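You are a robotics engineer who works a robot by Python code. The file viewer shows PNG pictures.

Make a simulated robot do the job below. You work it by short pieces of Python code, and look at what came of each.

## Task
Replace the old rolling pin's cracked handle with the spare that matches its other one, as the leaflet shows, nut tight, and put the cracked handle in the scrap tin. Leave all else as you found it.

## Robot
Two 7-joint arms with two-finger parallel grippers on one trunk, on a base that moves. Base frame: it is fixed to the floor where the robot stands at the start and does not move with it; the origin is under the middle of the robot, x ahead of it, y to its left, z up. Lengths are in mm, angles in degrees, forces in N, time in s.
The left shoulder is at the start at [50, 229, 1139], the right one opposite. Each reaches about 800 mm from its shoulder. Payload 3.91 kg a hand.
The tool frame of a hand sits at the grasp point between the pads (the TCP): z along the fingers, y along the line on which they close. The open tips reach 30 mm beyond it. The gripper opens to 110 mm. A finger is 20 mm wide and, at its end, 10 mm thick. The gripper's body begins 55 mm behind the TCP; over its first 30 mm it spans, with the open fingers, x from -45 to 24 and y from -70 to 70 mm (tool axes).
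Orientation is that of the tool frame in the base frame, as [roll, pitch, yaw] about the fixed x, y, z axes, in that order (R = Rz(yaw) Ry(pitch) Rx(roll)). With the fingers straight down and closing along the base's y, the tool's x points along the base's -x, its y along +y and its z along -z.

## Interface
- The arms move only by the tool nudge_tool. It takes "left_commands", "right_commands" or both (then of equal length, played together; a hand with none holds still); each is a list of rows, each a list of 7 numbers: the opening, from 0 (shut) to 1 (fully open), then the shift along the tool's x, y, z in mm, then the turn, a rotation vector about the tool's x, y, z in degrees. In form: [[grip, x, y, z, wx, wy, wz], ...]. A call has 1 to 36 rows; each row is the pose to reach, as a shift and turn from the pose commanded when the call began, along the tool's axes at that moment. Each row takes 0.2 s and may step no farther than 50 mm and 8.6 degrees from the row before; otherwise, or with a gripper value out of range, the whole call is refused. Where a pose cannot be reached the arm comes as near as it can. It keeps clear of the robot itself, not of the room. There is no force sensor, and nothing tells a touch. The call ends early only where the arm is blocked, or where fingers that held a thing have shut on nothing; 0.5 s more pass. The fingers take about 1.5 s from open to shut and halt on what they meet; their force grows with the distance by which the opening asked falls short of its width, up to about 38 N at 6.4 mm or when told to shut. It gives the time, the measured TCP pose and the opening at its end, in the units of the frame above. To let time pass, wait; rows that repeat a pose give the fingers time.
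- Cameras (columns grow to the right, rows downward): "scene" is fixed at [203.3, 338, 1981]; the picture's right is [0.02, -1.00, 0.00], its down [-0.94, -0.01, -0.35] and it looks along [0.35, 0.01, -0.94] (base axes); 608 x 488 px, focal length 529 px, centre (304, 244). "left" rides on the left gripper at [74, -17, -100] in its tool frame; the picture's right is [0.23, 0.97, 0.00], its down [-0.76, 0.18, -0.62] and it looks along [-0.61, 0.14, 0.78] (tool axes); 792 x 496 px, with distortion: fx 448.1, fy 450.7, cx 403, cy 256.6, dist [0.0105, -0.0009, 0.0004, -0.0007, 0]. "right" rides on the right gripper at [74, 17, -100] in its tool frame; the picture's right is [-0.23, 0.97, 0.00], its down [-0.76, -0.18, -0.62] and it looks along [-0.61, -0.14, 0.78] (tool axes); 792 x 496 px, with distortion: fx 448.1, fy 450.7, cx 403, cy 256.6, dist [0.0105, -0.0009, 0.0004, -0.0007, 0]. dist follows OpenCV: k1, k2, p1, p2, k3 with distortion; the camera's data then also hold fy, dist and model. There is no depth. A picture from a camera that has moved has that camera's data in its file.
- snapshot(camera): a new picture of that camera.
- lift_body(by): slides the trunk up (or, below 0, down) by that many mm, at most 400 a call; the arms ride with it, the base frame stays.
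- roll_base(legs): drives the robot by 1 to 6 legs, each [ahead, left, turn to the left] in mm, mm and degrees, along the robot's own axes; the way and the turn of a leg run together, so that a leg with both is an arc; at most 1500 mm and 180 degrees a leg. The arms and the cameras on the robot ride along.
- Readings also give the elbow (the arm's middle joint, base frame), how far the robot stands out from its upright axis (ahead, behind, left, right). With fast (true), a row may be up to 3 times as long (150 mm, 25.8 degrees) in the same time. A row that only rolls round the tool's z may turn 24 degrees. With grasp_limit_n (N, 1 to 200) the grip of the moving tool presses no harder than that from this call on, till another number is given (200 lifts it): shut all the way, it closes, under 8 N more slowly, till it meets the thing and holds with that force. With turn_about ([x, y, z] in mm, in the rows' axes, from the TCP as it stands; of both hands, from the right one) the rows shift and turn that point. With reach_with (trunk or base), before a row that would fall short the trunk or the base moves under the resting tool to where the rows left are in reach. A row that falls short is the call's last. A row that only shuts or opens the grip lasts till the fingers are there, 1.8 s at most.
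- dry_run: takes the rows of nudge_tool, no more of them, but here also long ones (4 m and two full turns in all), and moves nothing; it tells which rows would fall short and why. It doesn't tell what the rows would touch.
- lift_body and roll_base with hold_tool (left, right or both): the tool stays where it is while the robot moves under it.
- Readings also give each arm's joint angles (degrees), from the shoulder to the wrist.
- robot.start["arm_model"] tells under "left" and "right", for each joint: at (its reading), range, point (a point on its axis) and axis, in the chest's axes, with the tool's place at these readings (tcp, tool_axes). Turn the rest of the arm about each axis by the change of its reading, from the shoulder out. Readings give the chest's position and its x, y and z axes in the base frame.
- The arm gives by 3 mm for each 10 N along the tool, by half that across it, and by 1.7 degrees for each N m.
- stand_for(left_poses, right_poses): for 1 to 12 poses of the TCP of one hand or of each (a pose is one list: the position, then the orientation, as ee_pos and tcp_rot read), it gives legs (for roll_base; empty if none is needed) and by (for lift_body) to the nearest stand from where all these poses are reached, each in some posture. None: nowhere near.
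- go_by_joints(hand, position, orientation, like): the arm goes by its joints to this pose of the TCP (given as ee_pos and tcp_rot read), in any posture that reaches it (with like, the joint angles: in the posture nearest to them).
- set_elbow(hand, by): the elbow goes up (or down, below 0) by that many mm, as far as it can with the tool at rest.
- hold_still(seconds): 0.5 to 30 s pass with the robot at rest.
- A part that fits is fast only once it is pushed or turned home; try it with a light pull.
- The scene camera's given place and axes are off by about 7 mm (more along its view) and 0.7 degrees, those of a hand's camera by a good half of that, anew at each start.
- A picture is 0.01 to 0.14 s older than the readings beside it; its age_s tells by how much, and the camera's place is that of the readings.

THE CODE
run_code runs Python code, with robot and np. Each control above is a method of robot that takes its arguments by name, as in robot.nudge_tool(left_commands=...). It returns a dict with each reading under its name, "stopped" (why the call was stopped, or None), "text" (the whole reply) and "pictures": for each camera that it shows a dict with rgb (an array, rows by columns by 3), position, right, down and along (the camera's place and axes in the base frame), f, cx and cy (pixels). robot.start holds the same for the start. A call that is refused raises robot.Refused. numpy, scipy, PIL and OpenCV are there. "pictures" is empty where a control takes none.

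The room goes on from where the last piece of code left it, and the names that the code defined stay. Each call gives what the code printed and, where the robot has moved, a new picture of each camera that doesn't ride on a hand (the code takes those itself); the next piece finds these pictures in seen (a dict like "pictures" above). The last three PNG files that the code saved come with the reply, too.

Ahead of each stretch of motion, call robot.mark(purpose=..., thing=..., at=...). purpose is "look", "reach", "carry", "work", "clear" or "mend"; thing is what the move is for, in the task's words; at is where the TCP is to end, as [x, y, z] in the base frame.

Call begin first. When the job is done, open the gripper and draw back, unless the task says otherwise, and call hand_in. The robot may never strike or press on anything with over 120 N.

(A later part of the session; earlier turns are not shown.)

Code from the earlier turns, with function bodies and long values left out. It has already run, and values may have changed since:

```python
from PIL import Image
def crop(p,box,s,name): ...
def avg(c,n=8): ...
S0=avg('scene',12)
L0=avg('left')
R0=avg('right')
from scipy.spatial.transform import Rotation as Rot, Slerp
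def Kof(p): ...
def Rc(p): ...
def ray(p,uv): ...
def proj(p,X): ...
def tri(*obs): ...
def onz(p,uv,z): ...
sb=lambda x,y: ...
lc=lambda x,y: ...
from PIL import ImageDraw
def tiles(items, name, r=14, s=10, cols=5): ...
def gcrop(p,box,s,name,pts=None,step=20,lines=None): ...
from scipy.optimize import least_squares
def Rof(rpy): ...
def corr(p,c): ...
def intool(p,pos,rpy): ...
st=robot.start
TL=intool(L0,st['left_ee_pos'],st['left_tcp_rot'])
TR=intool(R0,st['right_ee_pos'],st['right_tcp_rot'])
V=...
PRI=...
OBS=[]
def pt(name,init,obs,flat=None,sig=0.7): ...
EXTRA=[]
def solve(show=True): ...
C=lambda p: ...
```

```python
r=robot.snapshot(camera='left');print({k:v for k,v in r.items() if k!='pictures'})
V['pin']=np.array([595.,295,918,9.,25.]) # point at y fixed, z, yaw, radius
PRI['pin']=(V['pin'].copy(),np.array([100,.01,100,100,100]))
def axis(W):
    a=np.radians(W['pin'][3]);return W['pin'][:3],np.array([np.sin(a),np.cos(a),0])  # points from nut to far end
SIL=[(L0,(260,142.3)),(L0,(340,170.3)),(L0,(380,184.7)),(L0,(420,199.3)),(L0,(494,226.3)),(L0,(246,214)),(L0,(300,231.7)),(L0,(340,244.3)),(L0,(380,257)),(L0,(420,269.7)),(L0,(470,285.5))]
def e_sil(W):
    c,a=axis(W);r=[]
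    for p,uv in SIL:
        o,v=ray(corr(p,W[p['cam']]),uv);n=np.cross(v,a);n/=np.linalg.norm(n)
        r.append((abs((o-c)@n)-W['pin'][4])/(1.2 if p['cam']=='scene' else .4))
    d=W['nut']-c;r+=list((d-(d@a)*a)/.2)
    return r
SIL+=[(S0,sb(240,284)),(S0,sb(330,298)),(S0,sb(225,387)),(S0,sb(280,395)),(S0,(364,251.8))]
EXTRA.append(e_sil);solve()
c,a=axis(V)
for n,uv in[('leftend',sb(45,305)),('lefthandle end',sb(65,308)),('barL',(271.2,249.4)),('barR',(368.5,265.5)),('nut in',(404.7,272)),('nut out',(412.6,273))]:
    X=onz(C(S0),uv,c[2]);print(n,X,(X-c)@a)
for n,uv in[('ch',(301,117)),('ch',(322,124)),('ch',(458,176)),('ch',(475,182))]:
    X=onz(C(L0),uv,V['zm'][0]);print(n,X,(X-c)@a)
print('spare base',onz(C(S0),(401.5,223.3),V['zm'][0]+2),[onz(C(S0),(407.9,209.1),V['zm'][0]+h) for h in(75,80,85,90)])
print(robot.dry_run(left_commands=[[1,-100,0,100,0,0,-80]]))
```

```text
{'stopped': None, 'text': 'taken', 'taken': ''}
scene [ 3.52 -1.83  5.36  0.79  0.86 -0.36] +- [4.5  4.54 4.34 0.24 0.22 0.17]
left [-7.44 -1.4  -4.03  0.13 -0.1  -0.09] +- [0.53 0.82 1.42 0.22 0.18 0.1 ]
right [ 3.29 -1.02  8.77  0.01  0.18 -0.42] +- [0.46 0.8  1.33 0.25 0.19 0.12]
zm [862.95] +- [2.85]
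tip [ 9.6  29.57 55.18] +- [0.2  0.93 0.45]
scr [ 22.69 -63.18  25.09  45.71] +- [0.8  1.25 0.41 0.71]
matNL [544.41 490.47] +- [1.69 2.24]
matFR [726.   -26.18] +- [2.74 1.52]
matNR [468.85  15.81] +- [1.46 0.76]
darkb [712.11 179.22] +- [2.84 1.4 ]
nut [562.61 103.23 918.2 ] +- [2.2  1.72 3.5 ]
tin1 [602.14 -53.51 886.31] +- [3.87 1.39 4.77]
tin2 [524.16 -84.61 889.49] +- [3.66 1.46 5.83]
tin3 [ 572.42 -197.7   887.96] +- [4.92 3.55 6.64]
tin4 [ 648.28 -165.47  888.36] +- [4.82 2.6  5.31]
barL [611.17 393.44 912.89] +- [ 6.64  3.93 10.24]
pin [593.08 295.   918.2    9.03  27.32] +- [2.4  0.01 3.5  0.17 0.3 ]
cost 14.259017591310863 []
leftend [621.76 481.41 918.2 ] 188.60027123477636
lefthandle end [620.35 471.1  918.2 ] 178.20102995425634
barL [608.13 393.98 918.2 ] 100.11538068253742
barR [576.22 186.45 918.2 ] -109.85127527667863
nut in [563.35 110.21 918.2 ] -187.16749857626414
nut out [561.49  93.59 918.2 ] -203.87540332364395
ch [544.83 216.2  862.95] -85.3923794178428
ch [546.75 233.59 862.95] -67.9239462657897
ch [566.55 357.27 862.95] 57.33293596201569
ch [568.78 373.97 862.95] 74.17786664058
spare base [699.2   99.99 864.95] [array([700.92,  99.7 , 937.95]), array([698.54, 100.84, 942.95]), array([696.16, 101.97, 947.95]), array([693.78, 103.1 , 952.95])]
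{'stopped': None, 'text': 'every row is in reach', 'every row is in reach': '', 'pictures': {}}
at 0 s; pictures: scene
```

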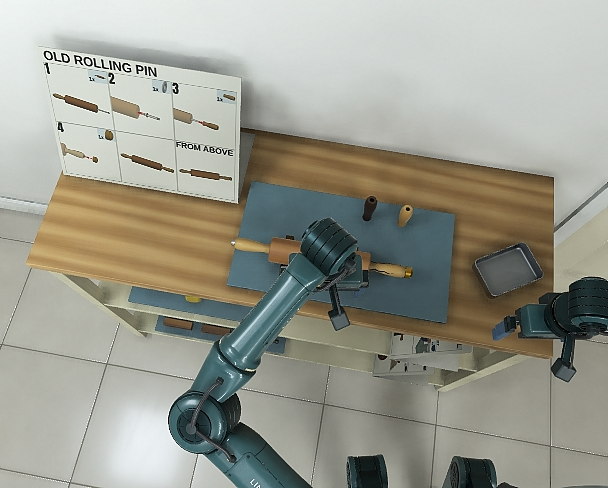

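```python
AM=robot.start['arm_model']
def fk(h,q):
    m=AM[h];R=np.eye(3);t=np.zeros(3);pts=[]
    for i in range(7):
        p=np.array(m['point'][i]);pts.append(R@p+t)
        Ri=Rot.from_rotvec(np.array(m['axis'][i])*np.radians(q[i]-m['at'][i])).as_matrix()
        t=t+R@(p-Ri@p);R=R@Ri
    return R@np.array(m['tcp'])+t,R@np.array(m['tool_axes']).T,pts
def ik(h,pos,R,chest,q0):
    rg=np.array(AM[h]['range']);q0=np.clip(q0,rg[:,0]+.1,rg[:,1]-.1)
    def f(q):
        p,Q,_=fk(h,q);return np.r_[p+chest-pos,300*Rot.from_matrix(Q@R.T).as_rotvec(),.02*(q-q0)*np.array([1,1,1,1,.5,.5,.1])]
    o=least_squares(f,q0,bounds=(rg[:,0],rg[:,1]));return o.x,round(np.linalg.norm(o.fun[:6]),1)
unit=lambda v:np.array(v,float)/np.linalg.norm(v)
def frame(z,x):
    z=unit(z);x=unit(np.array(x,float)-z*(z@np.array(x,float)));return np.array([x,np.cross(z,x),z]).T
rz=lambda d:Rot.from_euler('z',d,degrees=True).as_matrix()
ry=lambda d:Rot.from_euler('y',d,degrees=True).as_matrix()
rx=lambda d:Rot.from_euler('x',d,degrees=True).as_matrix()
rpy=lambda R:Rot.from_matrix(R).as_euler('xyz',degrees=True)
UP=np.array([0,0,1.]);c,a0=axis(V);cb=c-5*a0
ph=np.radians(20);aw=a0*np.cos(ph)-UP*np.sin(ph);cw=cb+65*UP
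RL=frame(-UP,-a0);RLw=frame(-UP*np.cos(ph)-a0*np.sin(ph),-aw);Rw=frame(aw,UP)
for base in([100,150],[110,190],[130,130]):
    ch=np.r_[base,1139];print(base)
    q=np.array(AM['left']['at'])
    for n,p,R in[('grip',cb,RL),('work',cw,RLw)]:
        q,e=ik('left',p,R,ch,q);print(' L',n,q.round(),e,fk('left',q)[2][3]+ch)
    q=np.array(AM['right']['at'])
    for n,p,R in[('pre',cw-320*aw,Rw),('nut',cw-215*aw,Rw),('handle',cw-175*aw,Rw),('nutdown',np.array([560,60,895]),frame(-UP,a0)),('tin',np.array([580,-150,930]),frame([-.3,.7,-.7],UP)),('spare',np.array([699,100,935]),frame(-UP,a0)),('spare up',np.array([699,100,1020]),frame(-UP,a0))]:
        q,e=ik('right',p,R,ch,q);print(' R',n,q.round(),e,fk('right',q)[2][3]+ch)
print([onz(C(S0),uv,860) for uv in[(26,263),(552,357),(554,177)]],[onz(C(S0),(367,456),z) for z in(100,280)],[onz(C(S0),(473,457),z) for z in(100,280)], onz(C(S0),(438,391),0),onz(C(S0),(146,336),0))
```

```text
[100, 150]
 L grip [ 82.  34. -84.  92. -97.  92. -41.] 0.0 [ 416.69  534.14 1102.34]
 L work [ 84.  41. -78.  92. -79.  85. -49.] 0.0 [ 395.57  568.32 1119.35]
 R pre [ 69.  67. -61. 110. -42.  51. -55.] 0.0 [ 279.72 -358.54 1099.98]
 R nut [ 69.  52. -67. 110. -59.  40. -44.] 0.0 [ 342.53 -313.52 1072.47]
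 R handle [ 69.  46. -69. 108. -65.  37. -40.] 0.0 [ 364.87 -289.91 1062.58]
 R nutdown [  75.   28.  -81.   96. -102.   93.  -14.] 0.0 [ 424.34 -207.97 1071.18]
 R tin [  72.   54.  -75.   67.  -53.   96. -101.] 0.0 [ 338.18 -319.48 1081.96]
 R spare [ 85.   4. -82.  46. -98.  92. -40.] 0.0 [ 459.83  -82.03 1116.85]
 R spare up [ 93.   3. -79.  43. -96. 100. -41.] 0.0 [ 459.85  -75.44 1160.75]
[110, 190]
 L grip [ 82.  28. -85.  92. -97.  92. -36.] 0.0 [ 439.6   549.06 1101.04]
 L work [ 84.  37. -78.  93. -80.  84. -43.] 0.0 [ 419.38  588.72 1117.79]
 R pre [ 71.  74. -65. 109. -35.  54. -63.] 0.0 [ 259.58 -332.18 1114.03]
 R nut [ 70.  60. -69. 112. -49.  41. -52.] 0.0 [ 322.83 -298.49 1087.57]
 R handle [ 70.  54. -71. 111. -56.  38. -48.] 0.0 [ 347.48 -278.81 1077.06]
 R nutdown [  76.   36.  -82.  102. -101.   92.  -16.] 0.0 [ 416.16 -203.95 1078.46]
 R tin [  73.   57.  -77.   64.  -52.   99. -106.] 0.0 [ 336.23 -289.9  1089.12]
 R spare [ 85.  13. -83.  56. -97.  92. -38.] 0.0 [ 465.61  -89.3  1115.17]
 R spare up [ 93.  12. -80.  54. -94. 100. -39.] 0.0 [ 466.87  -83.64 1157.2 ]
[130, 130]
 L grip [ 81.  40. -84. 101. -96.  91. -38.] 0.0 [ 428.42  542.18 1103.42]
 L work [ 84.  48. -78. 100. -78.  84. -47.] 0.0 [ 402.49  575.12 1121.05]
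 R pre [ 69.  70. -63. 118. -44.  46. -51.] 0.0 [ 299.42 -383.64 1104.17]
 R nut [ 69.  53. -68. 117. -65.  36. -35.] 0.0 [ 371.25 -334.99 1074.  ]
 R handle [ 69.  46. -71. 115. -74.  33. -30.] 0.0 [ 395.62 -309.45 1063.43]
 R nutdown [  76.   27.  -83.  102. -102.   93.   -7.] 0.0 [ 457.03 -222.16 1071.35]
 R tin [ 71.  60. -77.  79. -51.  90. -97.] 0.0 [ 346.17 -356.39 1087.73]
 R spare [ 85.   7. -84.  57. -97.  92. -31.] 0.0 [ 489.37 -115.37 1116.29]
 R spare up [ 93.   6. -80.  55. -93. 100. -32.] 0.0 [ 489.77 -109.92 1159.44]
[array([585.85, 938.92, 860.  ]), array([ 400.77, -203.66,  860.  ]), array([ 831.73, -275.66,  860.  ])] [array([196.3 ,  95.87, 100.  ]), array([197.32, 118.76, 280.  ])] [array([ 198.84, -255.36,  100.  ]), array([ 199.62, -198.78,  280.  ])] [ 419.32 -181.44    0.  ] [599.39 899.92   0.  ]
at 0 s; pictures: none, as the robot has not moved
```

```python
robot.mark(purpose="reach",thing="old rolling pin",at=[577,470,1118])
r=robot.roll_base(legs=[[110,180,0]]);print(r['text']);last=r
def shot(c,n=6):
    p=avg(c,n);p['cam']=c;return p
L1=shot('left');R1=shot('right');S1=shot('scene')
print({k:v for k,v in S1.items() if k!='rgb'})
for p,h in((L1,'left'),(R1,'right')):
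    q=intool(p,r[h+'_ee_pos'],r[h+'_tcp_rot']);print(q['position'],np.round(Rc(q).T,4).tolist())
gcrop(L1,(0,0,792,496),1.8,'a.png',step=50);gcrop(R1,(0,0,792,496),1.8,'b.png',step=50);gcrop(S1,(215,170,465,330),5.6,'c.png')
```

```text
t: 2.2
left_ee_pos: [576.3, 470.6, 1119.4]
left_tcp_rot: [180.0, 0.0, -179.9]
left_width: 110.1
left_joint angles: [99.4, 51.5, -71.9, 91.5, -82.8, 115.2, -137.4]
left_elbow: [362.0, 640.8, 1179.9]
right_ee_pos: [517.5, 96.7, 1069.1]
right_tcp_rot: [-179.9, 0.0, -179.9]
right_width: 110.2
right_joint angles: [86.6, 25.2, -63.4, 104.4, -86.7, 115.1, -100.7]
right_elbow: [448.5, -166.8, 1130.6]
trunk travel left (down, up): [-359.0, 144.0]
robot x, y, heading: [110.6, 180.2, 0.1]
stands out: [515.0, 295.0, 528.0, 411.0]
chest position: [108.6, 177.6, 1139.5]
chest axes: [[1.0, 0.0014, 0.0003], [-0.0014, 1.0, 0.0005], [-0.0003, -0.0005, 1.0]]
{'position': array([ 203.3,  338. , 1981. ]), 'right': array([ 0.02, -1.  ,  0.  ]), 'down': array([-0.94, -0.01, -0.35]), 'along': array([ 0.35,  0.01, -0.94]), 'f': 528.8, 'cx': 304.0, 'cy': 244.0, 'age_s': 0.065, 'cam': 'scene'}
[  75.03  -18.17 -100.8 ] [[0.2283, 0.9736, -0.0002], [-0.7621, 0.1786, -0.6224], [-0.6058, 0.1422, 0.7827]]
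[ 73.97  17.45 -99.83] [[-0.2276, 0.9737, -0.0026], [-0.7605, -0.1794, -0.6242], [-0.6083, -0.14, 0.7812]]
at 2 s; pictures: scene, a.png, b.png, c.png
```

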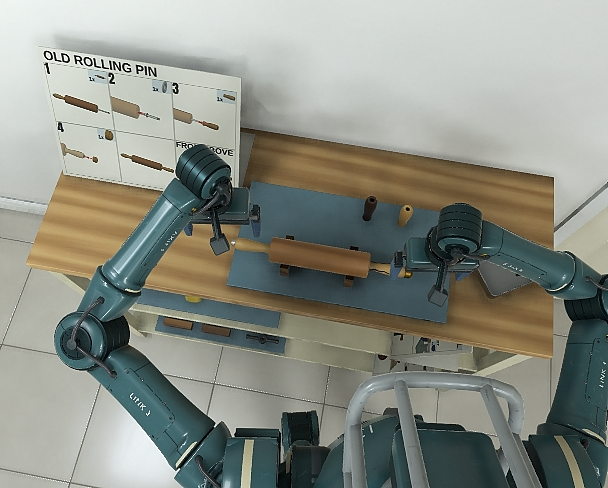

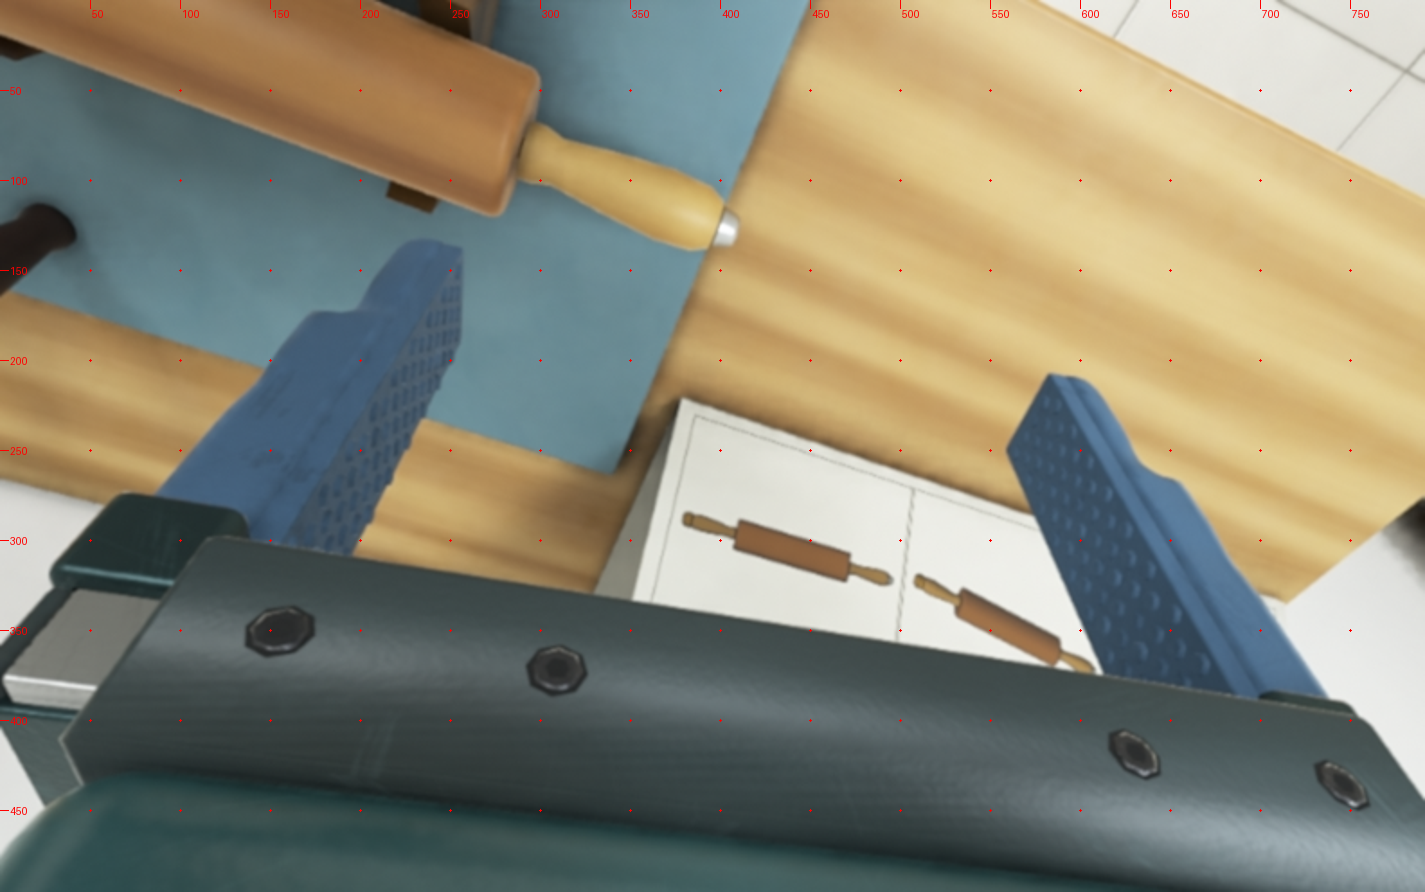

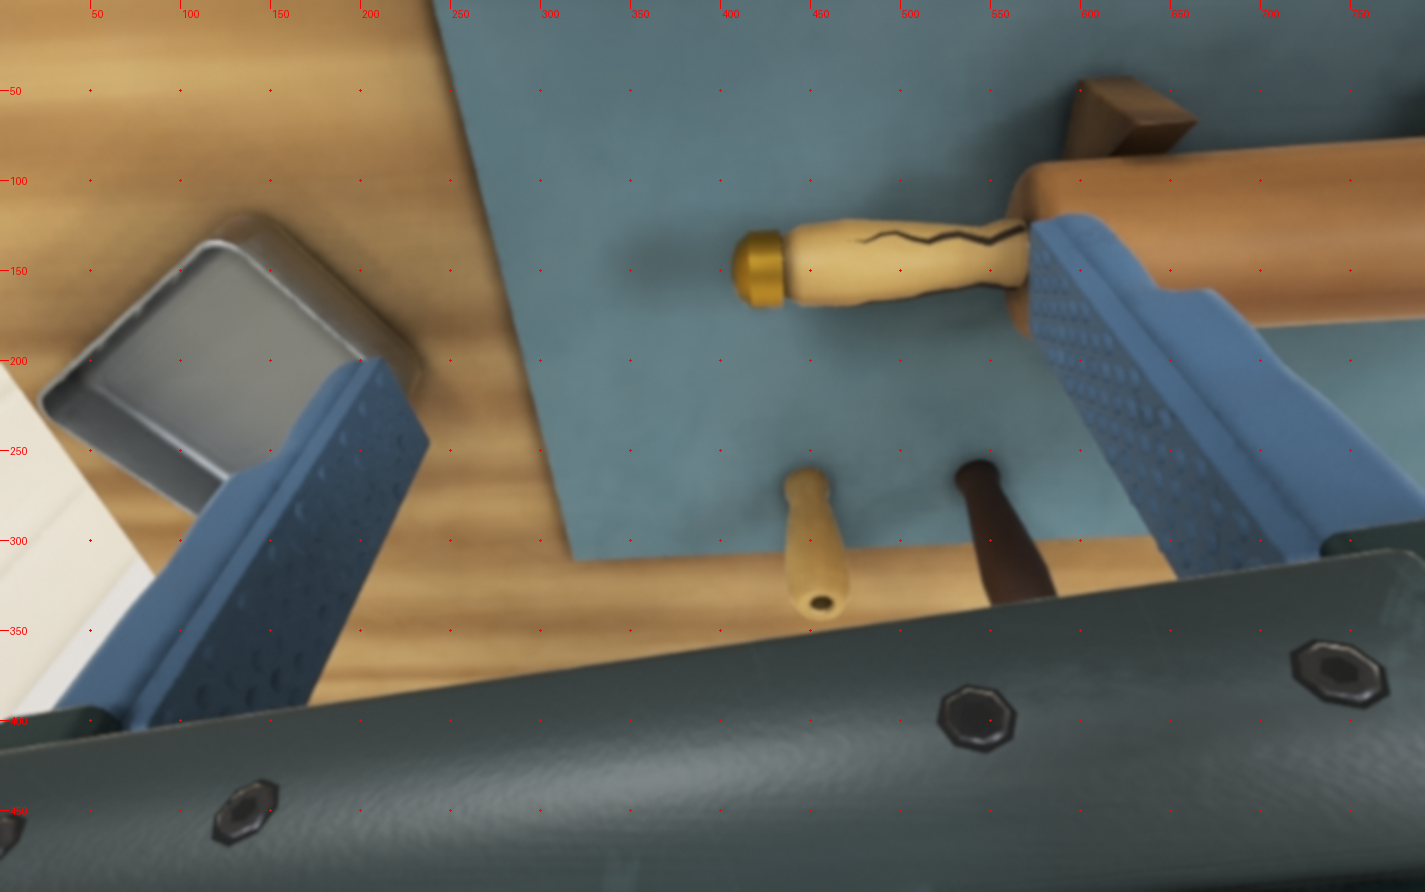

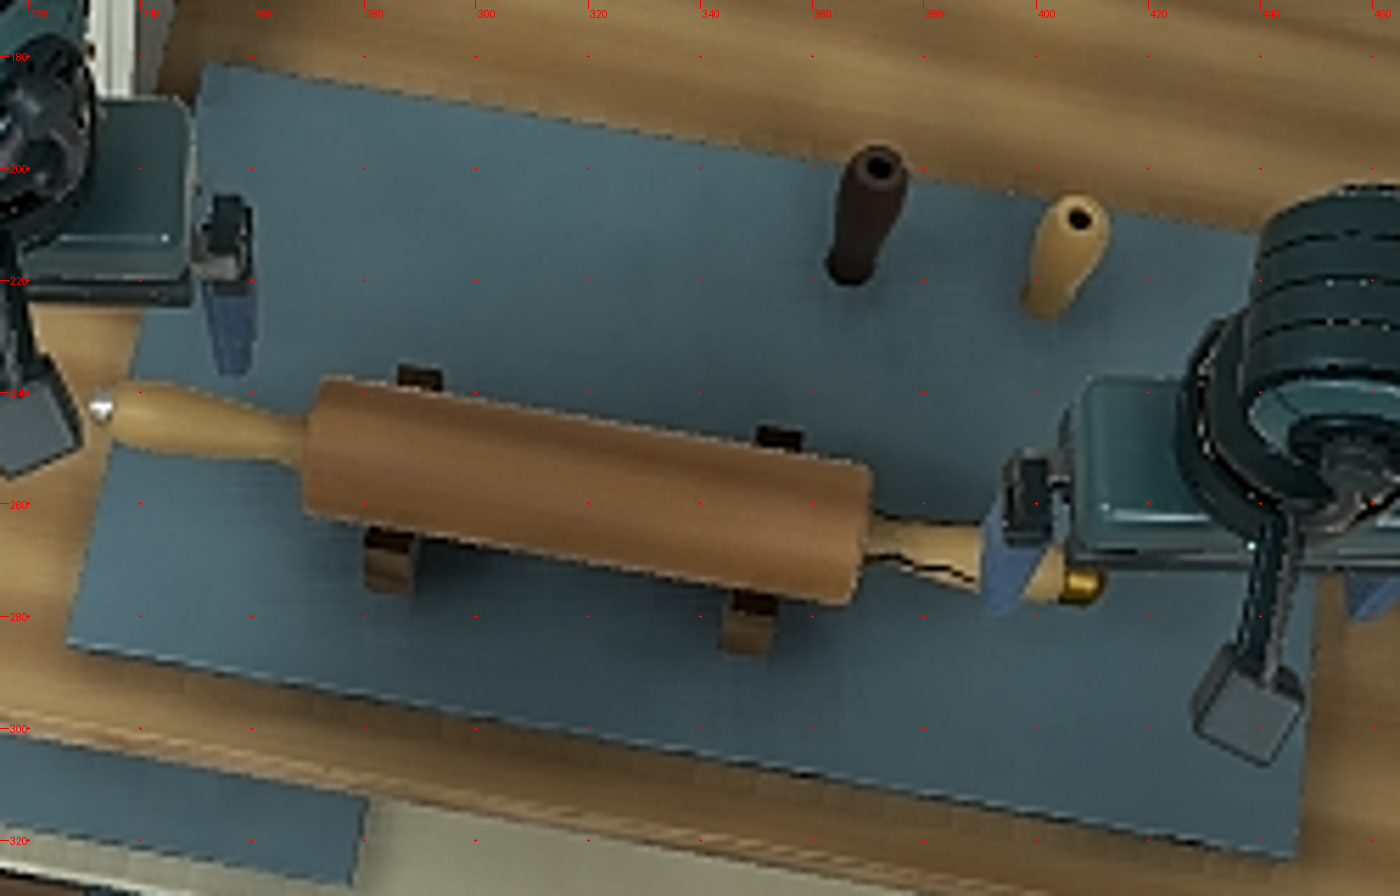

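```python
gcrop(R1,(395,75,615,195),6.4,'a.png',step=10)
gcrop(L1,(220,20,420,150),7,'b.png',step=10)
tiles([(R1,(319,311),'matFR'),(R1,(456.3,334.7),'sparetop'),(R1,(448,271),'spare base'),(R1,(542.3,266),'dark'),(L1,(26,127),'dark'),(L1,(341,263),'matFL'),(R1,(600,43),'ch'),(R1,(665,67),'ch'),(R1,(780,77),'sil'),(R1,(780,177),'sil'),(L1,(60,40.5),'sil'),(R1,(120,134),'tin2'),(R1,(22,223),'tin3'),(L0,(312,153),'ch'),(L0,(301,117),'ch')],'c.png',r=20,s=7)
```

```text
at 2 s; pictures: a.png, b.png, c.png
```

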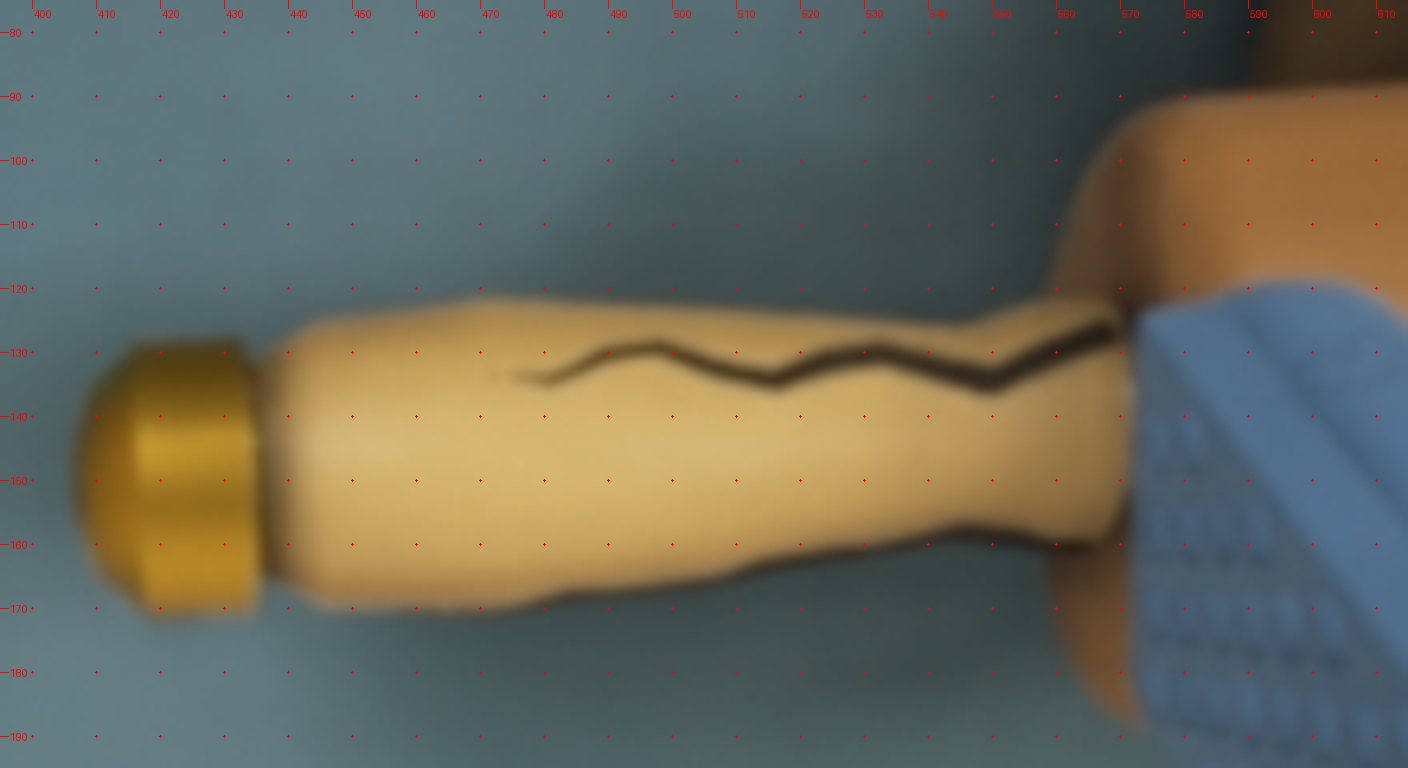

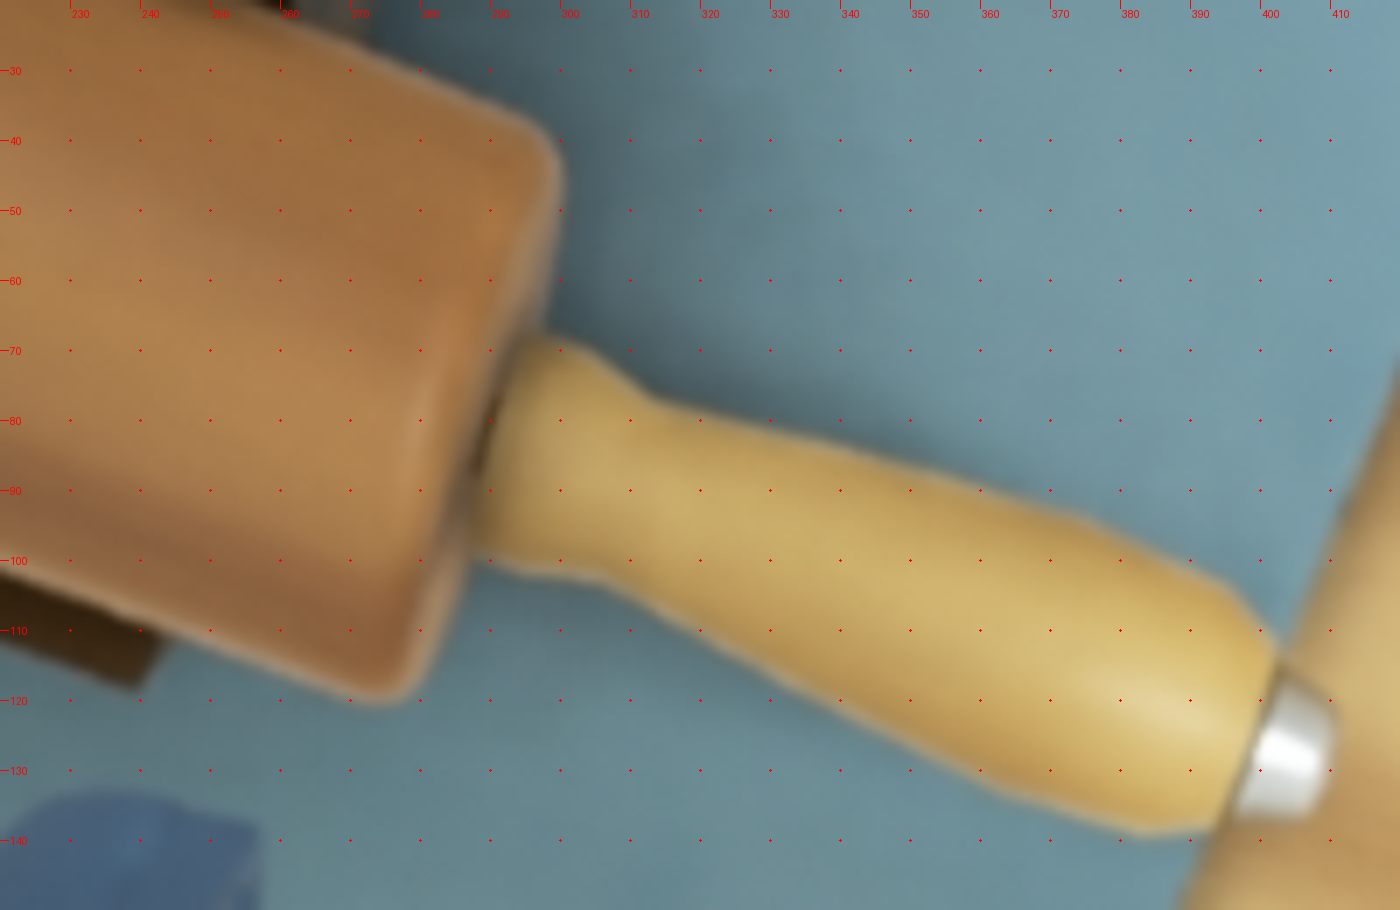

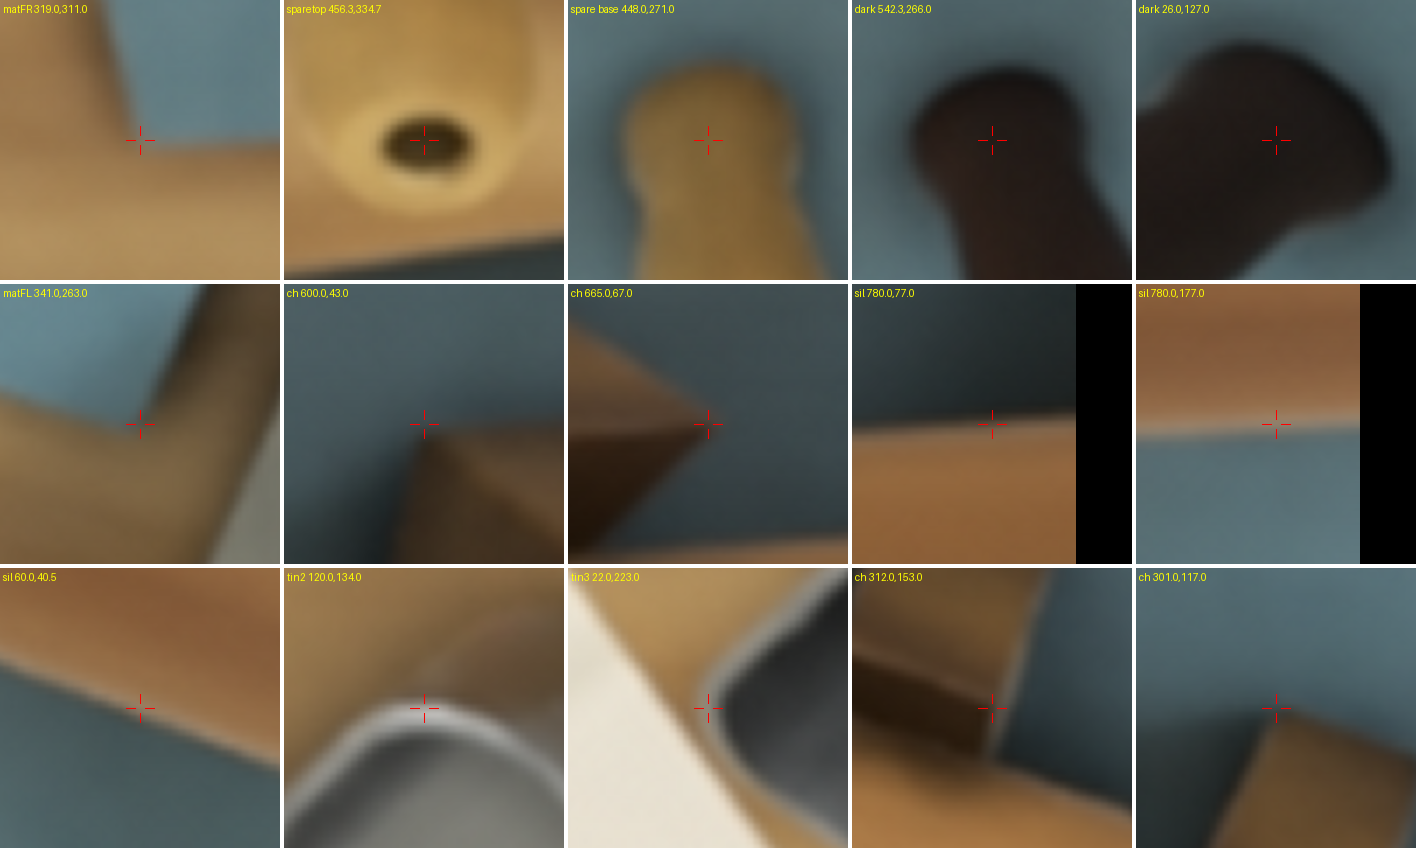

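```python
def reg(p,name):
    p['nz']='n_'+name;V[p['nz']]=np.zeros(6);PRI[p['nz']]=(np.zeros(6),np.array([.5,.5,.5,.08,.08,.08]))
def CW(p,W): return corr(p,W[p['cam']]+(W[p['nz']] if 'nz' in p else 0))
C=lambda p:CW(p,V)
for p,n in((L0,'L0'),(R0,'R0'),(L1,'L1'),(R1,'R1')):reg(p,n)
# nominal mounts for tool-frame pseudo pictures
for T,s in((TL,1),(TR,-1)):
    T['position']=np.array([74.2,-17.2*s,-100.2]);T['right']=np.array([.2282*s,.9736,0]);T['down']=np.array([-.7615,.1785*s,-.6231]);T['along']=np.array([-.6067,.1422*s,.7821])
def solve(show=True):
    keys=list(V);sz=[len(V[k]) for k in keys];idx=np.cumsum([0]+sz)
    un=lambda x:{k:x[idx[i]:idx[i+1]] for i,k in enumerate(keys)}
    def res(x):
        W=un(x);r=[];Cc={}
        def G(p):
            if id(p) not in Cc:Cc[id(p)]=CW(p,W)
            return Cc[id(p)]
        for p,f,uv,s,l in OBS: r+=list((proj(G(p),f(W))[0]-uv)/s)
        for k,(m,s) in PRI.items(): r+=list((W[k]-m)/s)
        for e in EXTRA: r+=list(e(W,G))
        return np.array(r)
    o=least_squares(res,np.concatenate([V[k] for k in keys]),x_scale='jac',max_nfev=15,ftol=1e-5)
    sd=un(np.sqrt(np.diag(np.linalg.pinv(o.jac.T@o.jac))))
    V.update(un(o.x))
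    if show:
        for k in keys:
            if k[:2]!='n_':print(k,V[k],'+-',sd[k])
        print('cost',o.cost,[(OBS[i][4],OBS[i][0]['cam'],np.round(o.fun[2*i:2*i+2],1).tolist()) for i in range(len(OBS)) if np.abs(o.fun[2*i:2*i+2]).max()>1.8])
def e_sil(W,G):
    c,a=axis(W);r=[]
    for p,uv in SIL:
        o,v=ray(G(p),uv);n=np.cross(v,a);n/=np.linalg.norm(n)
        r.append((abs((o-c)@n)-W['pin'][4])/(1.2 if p['cam']=='scene' else .4))
    for k in('nut','cap'):
        d=W[k]-c;r+=list((d-(d@a)*a)/.2)
    r+=list((W['spt'][:2]-W['spb'])/.1)
    return r
EXTRA[:]=[e_sil]
pt('matFR',0,[(R1,(319,312.3))],0);pt('matFL',[800,450],[(S0,(251.7,180.9)),(L1,(340,264))],0)
pt('spt',[699,100,941],[(S0,(407.9,209.1)),(R1,(456.7,335.9))],None,.5);pt('spb',[699,100],[(S0,(401.5,223.1)),(R1,(448.2,270.3))],3,1.2)
pt('darkb',0,[(R1,(543,266)),(L1,(26.3,127))],3,1.3)
pt('nut',0,[(R1,(425.5,149.5))],None,1.)
pt('cap',[620,475,918],[(L1,(403.5,127)),(S1,(233,243))],None,1.)
pt('chb',[545,216],[(L0,(300.7,117)),(R1,(600,43.5))],0,1.);pt('cht',[547,233,910],[(L0,(312.5,153)),(R1,(665.5,67))],None,1.)
pt('tin2',0,[(R1,(120,135))],None,2);pt('tin3',0,[(R1,(22,223))],None,2)
SIL+=[(R1,(590,89)),(R1,(780,76.5)),(R1,(780,177.7)),(L1,(60,40.7)),(L1,(260,116.5)),(L1,(280,30))]
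solve()
c,a0=axis(V)
def prof(p,uv,c,a):
    o,v=ray(p,uv);n=unit(np.cross(v,a));M=np.array([a,-v]).T;s=np.linalg.lstsq(M,o-c,rcond=None)[0]
    return round(s[0],1),round((o-c)@n,1)
for uv in[(409,137),(416,128.3),(433,128),(435,171),(417.5,171.3),(445,124.5),(470,121.5),(472,170.5),(546,126),(560,121.5),(567,122),(577,90)]:print(uv,prof(C(R1),uv,c,a0))
for uv in[(299,40),(297,68),(314,77),(375,94),(395,103.5),(403,114),(411,122)]:print(uv,prof(C(L1),uv,c,a0))
```

```text
scene [ 4.26 -1.59  8.32  0.81  0.86 -0.34] +- [4.17 4.21 3.13 0.22 0.2  0.13]
left [-5.84 -1.72 -4.37 -0.03 -0.26 -0.06] +- [0.4  0.78 1.4  0.2  0.13 0.09]
right [ 3.5  -0.92  9.26  0.06  0.3  -0.38] +- [0.37 0.76 1.31 0.22 0.14 0.09]
zm [866.53] +- [2.1]
tip [ 9.6  29.5  55.17] +- [0.2  0.93 0.45]
scr [ 22.96 -63.27  25.02  45.58] +- [0.7  1.21 0.37 0.65]
matNL [543.87 489.02] +- [1.32 1.4 ]
matFR [724.71 -24.9 ] +- [1.88 1.25]
matNR [467.97  16.07] +- [1.22 0.86]
darkb [711.57 179.47] +- [1.78 0.98]
nut [562.36 104.25 919.88] +- [1.29 0.8  2.31]
tin1 [601.56 -52.6  887.43] +- [3.52 1.44 4.4 ]
tin2 [524.69 -83.8  889.83] +- [1.62 1.39 2.77]
tin3 [ 571.55 -196.08  888.18] +- [2.07 2.2  2.97]
tin4 [ 647.81 -164.22  888.95] +- [4.35 2.44 4.88]
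barL [609.44 392.58 916.98] +- [6.4  3.62 9.9 ]
pin [592.76 295.   919.88   9.06  27.22] +- [1.32 0.01 2.31 0.13 0.18]
matFL [799.46 448.34] +- [2.14 1.22]
spt [698.41 100.55 942.76] +- [1.79 0.79 2.06]
spb [698.41 100.55] +- [1.79 0.79]
cap [621.24 473.87 919.86] +- [1.47 1.04 2.31]
chb [543.33 217.95] +- [1.18 0.78]
cht [546.66 234.93 916.59] +- [1.25 0.81 2.35]
cost 21.451093760126057 []
(409, 137) (np.float64(-202.1), np.float64(-7.3))
(416, 128.3) (np.float64(-197.9), np.float64(-11.9))
(433, 128) (np.float64(-188.2), np.float64(-11.5))
(435, 171) (np.float64(-188.0), np.float64(12.6))
(417.5, 171.3) (np.float64(-198.2), np.float64(12.2))
(445, 124.5) (np.float64(-181.3), np.float64(-13.0))
(470, 121.5) (np.float64(-167.1), np.float64(-13.8))
(472, 170.5) (np.float64(-166.5), np.float64(13.5))
(546, 126) (np.float64(-124.3), np.float64(-8.9))
(560, 121.5) (np.float64(-116.6), np.float64(-10.9))
(567, 122) (np.float64(-112.7), np.float64(-10.4))
(577, 90) (np.float64(-108.5), np.float64(-26.9))
(299, 40) (np.float64(98.6), np.float64(-26.2))
(297, 68) (np.float64(101.9), np.float64(-10.0))
(314, 77) (np.float64(113.7), np.float64(-8.8))
(375, 94) (np.float64(154.8), np.float64(-13.4))
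(395, 103.5) (np.float64(169.8), np.float64(-12.7))
(403, 114) (np.float64(177.4), np.float64(-8.3))
(411, 122) (np.float64(184.6), np.float64(-5.3))
at 2 s; pictures: none, as the robot has not moved
```

```python
from scipy.interpolate import PchipInterpolator, CubicSpline
CMD={'left':[np.array([576.5,470.8,1119.]),Rof([180,0,-179.92]),1.0],'right':[np.array([517.9,97.6,1068.8]),Rof([180,0,-179.95]),1.0]}
LOG=[]
def ease(n,r=.25):
    t=(np.arange(n)+.5)/n;v=np.minimum(1,np.minimum(t,1-t)/r+.15);s=np.cumsum(v);return s/s[-1]
def bez(P,t):
    P=[np.array(p,float) for p in P]
    while len(P)>1:P=[a*(1-t)+b*t for a,b in zip(P[:-1],P[1:])]
    return P[0]
def seg(start,pos=None,R=None,g=None,n=None,via=(),roll=0,vmax=35,r=.25,gfrac=.7):
    """poses from start to (pos, R@rz(roll)); via are Bezier control points"""
    p0,R0_,g0=start;pos=p0 if pos is None else np.array(pos,float);R=R0_ if R is None else R;g=g0 if g is None else g
    w=Rot.from_matrix(R0_.T@R).as_rotvec();pure=np.linalg.norm(w)<1e-6
    def mk(n):return [[bez([p0,*via,pos],t),R0_@Rot.from_rotvec(w*t).as_matrix()@rz(roll*t),g0+(g-g0)*min(1,(i+1)/n/gfrac)] for i,t in enumerate(ease(n,r))]
    if n: return mk(n)
    for n in range(1,60):
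        L=mk(n);d,a=steps([start]+L)
        if d<=vmax and a<=(23.5 if pure else 8.4):return L
def steps(L):
    return max(np.linalg.norm(a[0]-b[0]) for a,b in zip(L[:-1],L[1:])),max(np.degrees(Rot.from_matrix(a[1].T@b[1]).magnitude()) for a,b in zip(L[:-1],L[1:]))
def rows(h,L):
    p0,R0_,_=CMD[h];out=[];pw=np.zeros(3)
    for p,R,g in L:
        w=np.degrees(Rot.from_matrix(R0_.T@R).as_rotvec());m=np.linalg.norm(w)
        if m>1e-6:w=min([w*(m+k*360)/m for k in(-1,0,1)],key=lambda x:np.linalg.norm(x-pw))
        pw=w;out.append([round(float(x),4) for x in[np.clip(g,0,1),*(R0_.T@(p-p0)),*w]])
    return out
def dry(left=None,right=None):
    print(robot.dry_run(**{h+'_commands':rows(h,L) for h,L in(('left',left),('right',right)) if L})['text'])
def go(left=None,right=None,**kw):
    global last
    r=robot.nudge_tool(**{h+'_commands':rows(h,L) for h,L in(('left',left),('right',right)) if L},**kw);last=r
    if r['stopped']:print('STOPPED',r['text'])
    for h,L in(('left',left),('right',right)):
        if L:CMD[h]=[L[-1][0].copy(),L[-1][1].copy(),L[-1][2]]
        e=np.array(r[h+'_ee_pos'])-CMD[h][0];w=np.degrees(Rot.from_matrix(CMD[h][1].T@Rof(r[h+'_tcp_rot'])).as_rotvec())
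        LOG.append((h,r['t'],CMD[h][0].copy(),CMD[h][1].copy(),e,w))
        print(h,r['t'],r[h+'_ee_pos'],'err',e,'tool',CMD[h][1].T@e,'rot',w,'w',r[h+'_width'],np.round(r[h+'_joint angles']))
    ex=[k for k in r if k not in robot.start]
    if ex:print({k:r[k] for k in ex})
    return r
cb=c-5*a0;gp=c-10*a0
aw=a0*np.cos(ph)-UP*np.sin(ph);gw=gp+65*UP;cw=gw+5*aw
RL=frame(-UP,-a0);RLw=frame(-UP*np.cos(ph)-a0*np.sin(ph),-aw);Rw=frame(aw,UP)
n=20
Lp=seg(CMD['left'],gp,RL,.78,n=n,via=[gp+200*UP,gp+130*UP])
Lr=seg(CMD['left'],gp,RL,n=13)
for i in range(n):Lp[i][1]=Lr[min(i,12)][1]
Rp=seg(CMD['right'],cw-310*aw,Rw@rz(-90),.5,n=n,roll=90)
print(steps([CMD['left']]+Lp),steps([CMD['right']]+Rp))
q=np.array(last['right_joint angles']);ch=np.array([110,180,1139.])
for a,b in zip(Lp,Rp):
    q,e=ik('right',b[0],b[1],ch,q)
    print(a[0].round(),(a[0]+a[1]@[74,-17,-100]).round(),b[0].round(),(b[0]+b[1]@[74,17,-100]).round(),q.round(),e)
dry(Lp,Rp)
```

```text
(np.float64(24.129601731171284), np.float64(7.579067292258641)) (np.float64(6.197720073221492), np.float64(7.342073725134339))
[ 577.  462. 1119.] [ 504.  442. 1219.] [ 518.   96. 1069.] [ 445.  113. 1169.] [  86.   26.  -63.  105.  -86.  114. -100.] 0.0
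[ 578.  448. 1119.] [ 507.  422. 1219.] [ 519.   94. 1070.] [ 446.  111. 1170.] [ 86.  27. -62. 106. -86. 113. -98.] 0.0
[ 580.  429. 1118.] [ 512.  394. 1218.] [ 520.   90. 1070.] [ 448.  107. 1172.] [ 85.  30. -62. 107. -85. 110. -95.] 0.0
[ 582.  406. 1116.] [ 519.  363. 1216.] [ 522.   85. 1072.] [ 452.  101. 1175.] [ 85.  32. -61. 108. -85. 107. -91.] 0.0
[ 584.  382. 1111.] [ 527.  331. 1211.] [ 523.   79. 1073.] [ 457.   95. 1178.] [ 84.  35. -59. 109. -83. 104. -87.] 0.0
[ 585.  362. 1106.] [ 536.  304. 1206.] [ 525.   73. 1074.] [ 462.   87. 1182.] [ 82.  39. -58. 110. -82. 100. -83.] 0.0
[ 587.  344. 1099.] [ 545.  280. 1199.] [ 527.   67. 1075.] [ 468.   79. 1186.] [ 81.  42. -57. 111. -81.  96. -79.] 0.0
[ 588.  330. 1090.] [ 555.  261. 1190.] [ 529.   61. 1077.] [ 474.   70. 1190.] [ 80.  45. -56. 112. -79.  92. -76.] 0.0
[ 589.  318. 1080.] [ 566.  246. 1180.] [ 530.   56. 1078.] [ 481.   60. 1193.] [ 78.  48. -55. 112. -77.  88. -72.] 0.0
[ 589.  308. 1069.] [ 576.  234. 1169.] [ 532.   50. 1079.] [ 488.   49. 1197.] [ 77.  51. -55. 113. -75.  84. -69.] 0.0
[ 590.  301. 1055.] [ 586.  225. 1155.] [ 534.   44. 1080.] [ 496.   37. 1200.] [ 75.  54. -54. 113. -72.  79. -66.] 0.0
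[ 590.  295. 1041.] [ 592.  219. 1141.] [ 535.   38. 1081.] [ 504.   24. 1202.] [ 73.  57. -54. 113. -69.  75. -64.] 0.0
[ 591.  291. 1025.] [ 596.  215. 1125.] [ 537.   32. 1083.] [ 512.   10. 1204.] [ 72.  60. -54. 113. -66.  71. -62.] 0.0
[ 591.  288. 1008.] [ 596.  212. 1108.] [ 539.   27. 1084.] [ 519.   -4. 1204.] [ 70.  62. -54. 113. -62.  67. -60.] 0.0
[591. 287. 989.] [ 596.  211. 1089.] [ 541.   21. 1085.] [ 527.  -19. 1204.] [ 68.  64. -54. 112. -58.  63. -59.] 0.0
[591. 286. 969.] [ 596.  210. 1069.] [ 542.   15. 1086.] [ 535.  -34. 1202.] [ 66.  67. -54. 112. -53.  60. -58.] 0.0
[591. 285. 951.] [ 596.  209. 1051.] [ 544.   10. 1088.] [ 542.  -48. 1199.] [ 65.  68. -54. 112. -49.  57. -57.] 0.0
[591. 285. 936.] [ 596.  209. 1036.] [ 545.    6. 1088.] [ 547.  -58. 1196.] [ 64.  69. -54. 111. -45.  55. -57.] 0.0
[591. 285. 926.] [ 596.  209. 1026.] [ 546.    4. 1089.] [ 550.  -65. 1194.] [ 63.  70. -54. 111. -43.  54. -57.] 0.0
[591. 285. 920.] [ 596.  209. 1020.] [ 546.    2. 1089.] [ 552.  -68. 1193.] [ 62.  70. -54. 111. -41.  54. -57.] 0.0
every row is in reach
at 2 s; pictures: scene
```

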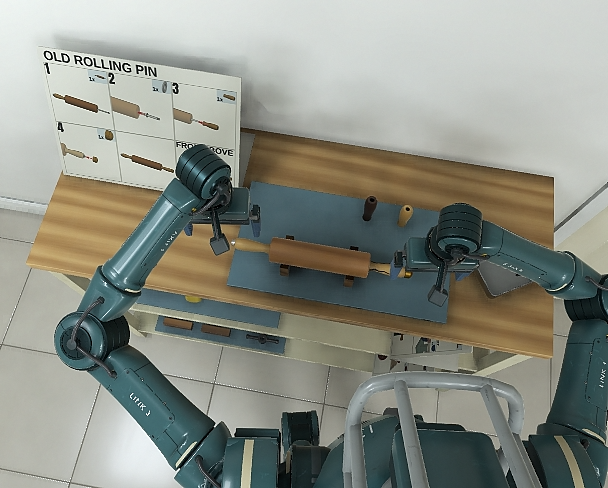

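```python
Rp=seg(CMD['right'],cw-310*aw,Rw@rz(-90),.5,n=n,roll=105);print(steps([CMD['right']]+Rp))
robot.mark(purpose="reach",thing="old rolling pin",at=gp.round().tolist())
go(Lp,Rp)
L2=shot('left');R2=shot('right')
def cyl(p,c,a,prof_,k=24):
    F=frame(a,[.3,.1,1]);t=np.linspace(0,2*np.pi,k+1)
    return [proj(p,[c+s*a+r*(np.cos(x)*F[:,0]+np.sin(x)*F[:,1]) for x in t]) for s,r in prof_]
gcrop(L2,(0,0,792,496),1.6,'a.png',step=50,lines=cyl(C(L2),cb,a0,[(-60,27.2),(-30,27.2),(0,27.2)]))
gcrop(R2,(0,0,792,496),1.6,'b.png',step=50,lines=cyl(C(R2),cb,a0,[(-105,27.2),(-183,12),(-193.5,12)]))
```

```text
(np.float64(6.197720073221492), np.float64(8.1032301574363))
left 6.7 [589.4, 285.4, 920.3] err [-1.79  0.28  0.42] tool [ 0.01  1.81 -0.42] rot [-0.1   0.2   0.04] w 87.6 [  94.   29. -101.   93.  -86.   81.  -36.]
right 6.7 [545.5, 2.1, 1090.0] err [-0.57  0.01  0.81] tool [ 0.56 -0.73 -0.35] rot [-0.18  0.19 -0.1 ] w 55.1 [ 62.  70. -54. 111. -42.  54. -42.]
{"left joints allow a turn about the tool's z of": [130.0, -210.0], "right joints allow a turn about the tool's z of": [230.0, -150.0]}
at 7 s; pictures: scene, a.png, b.png
```

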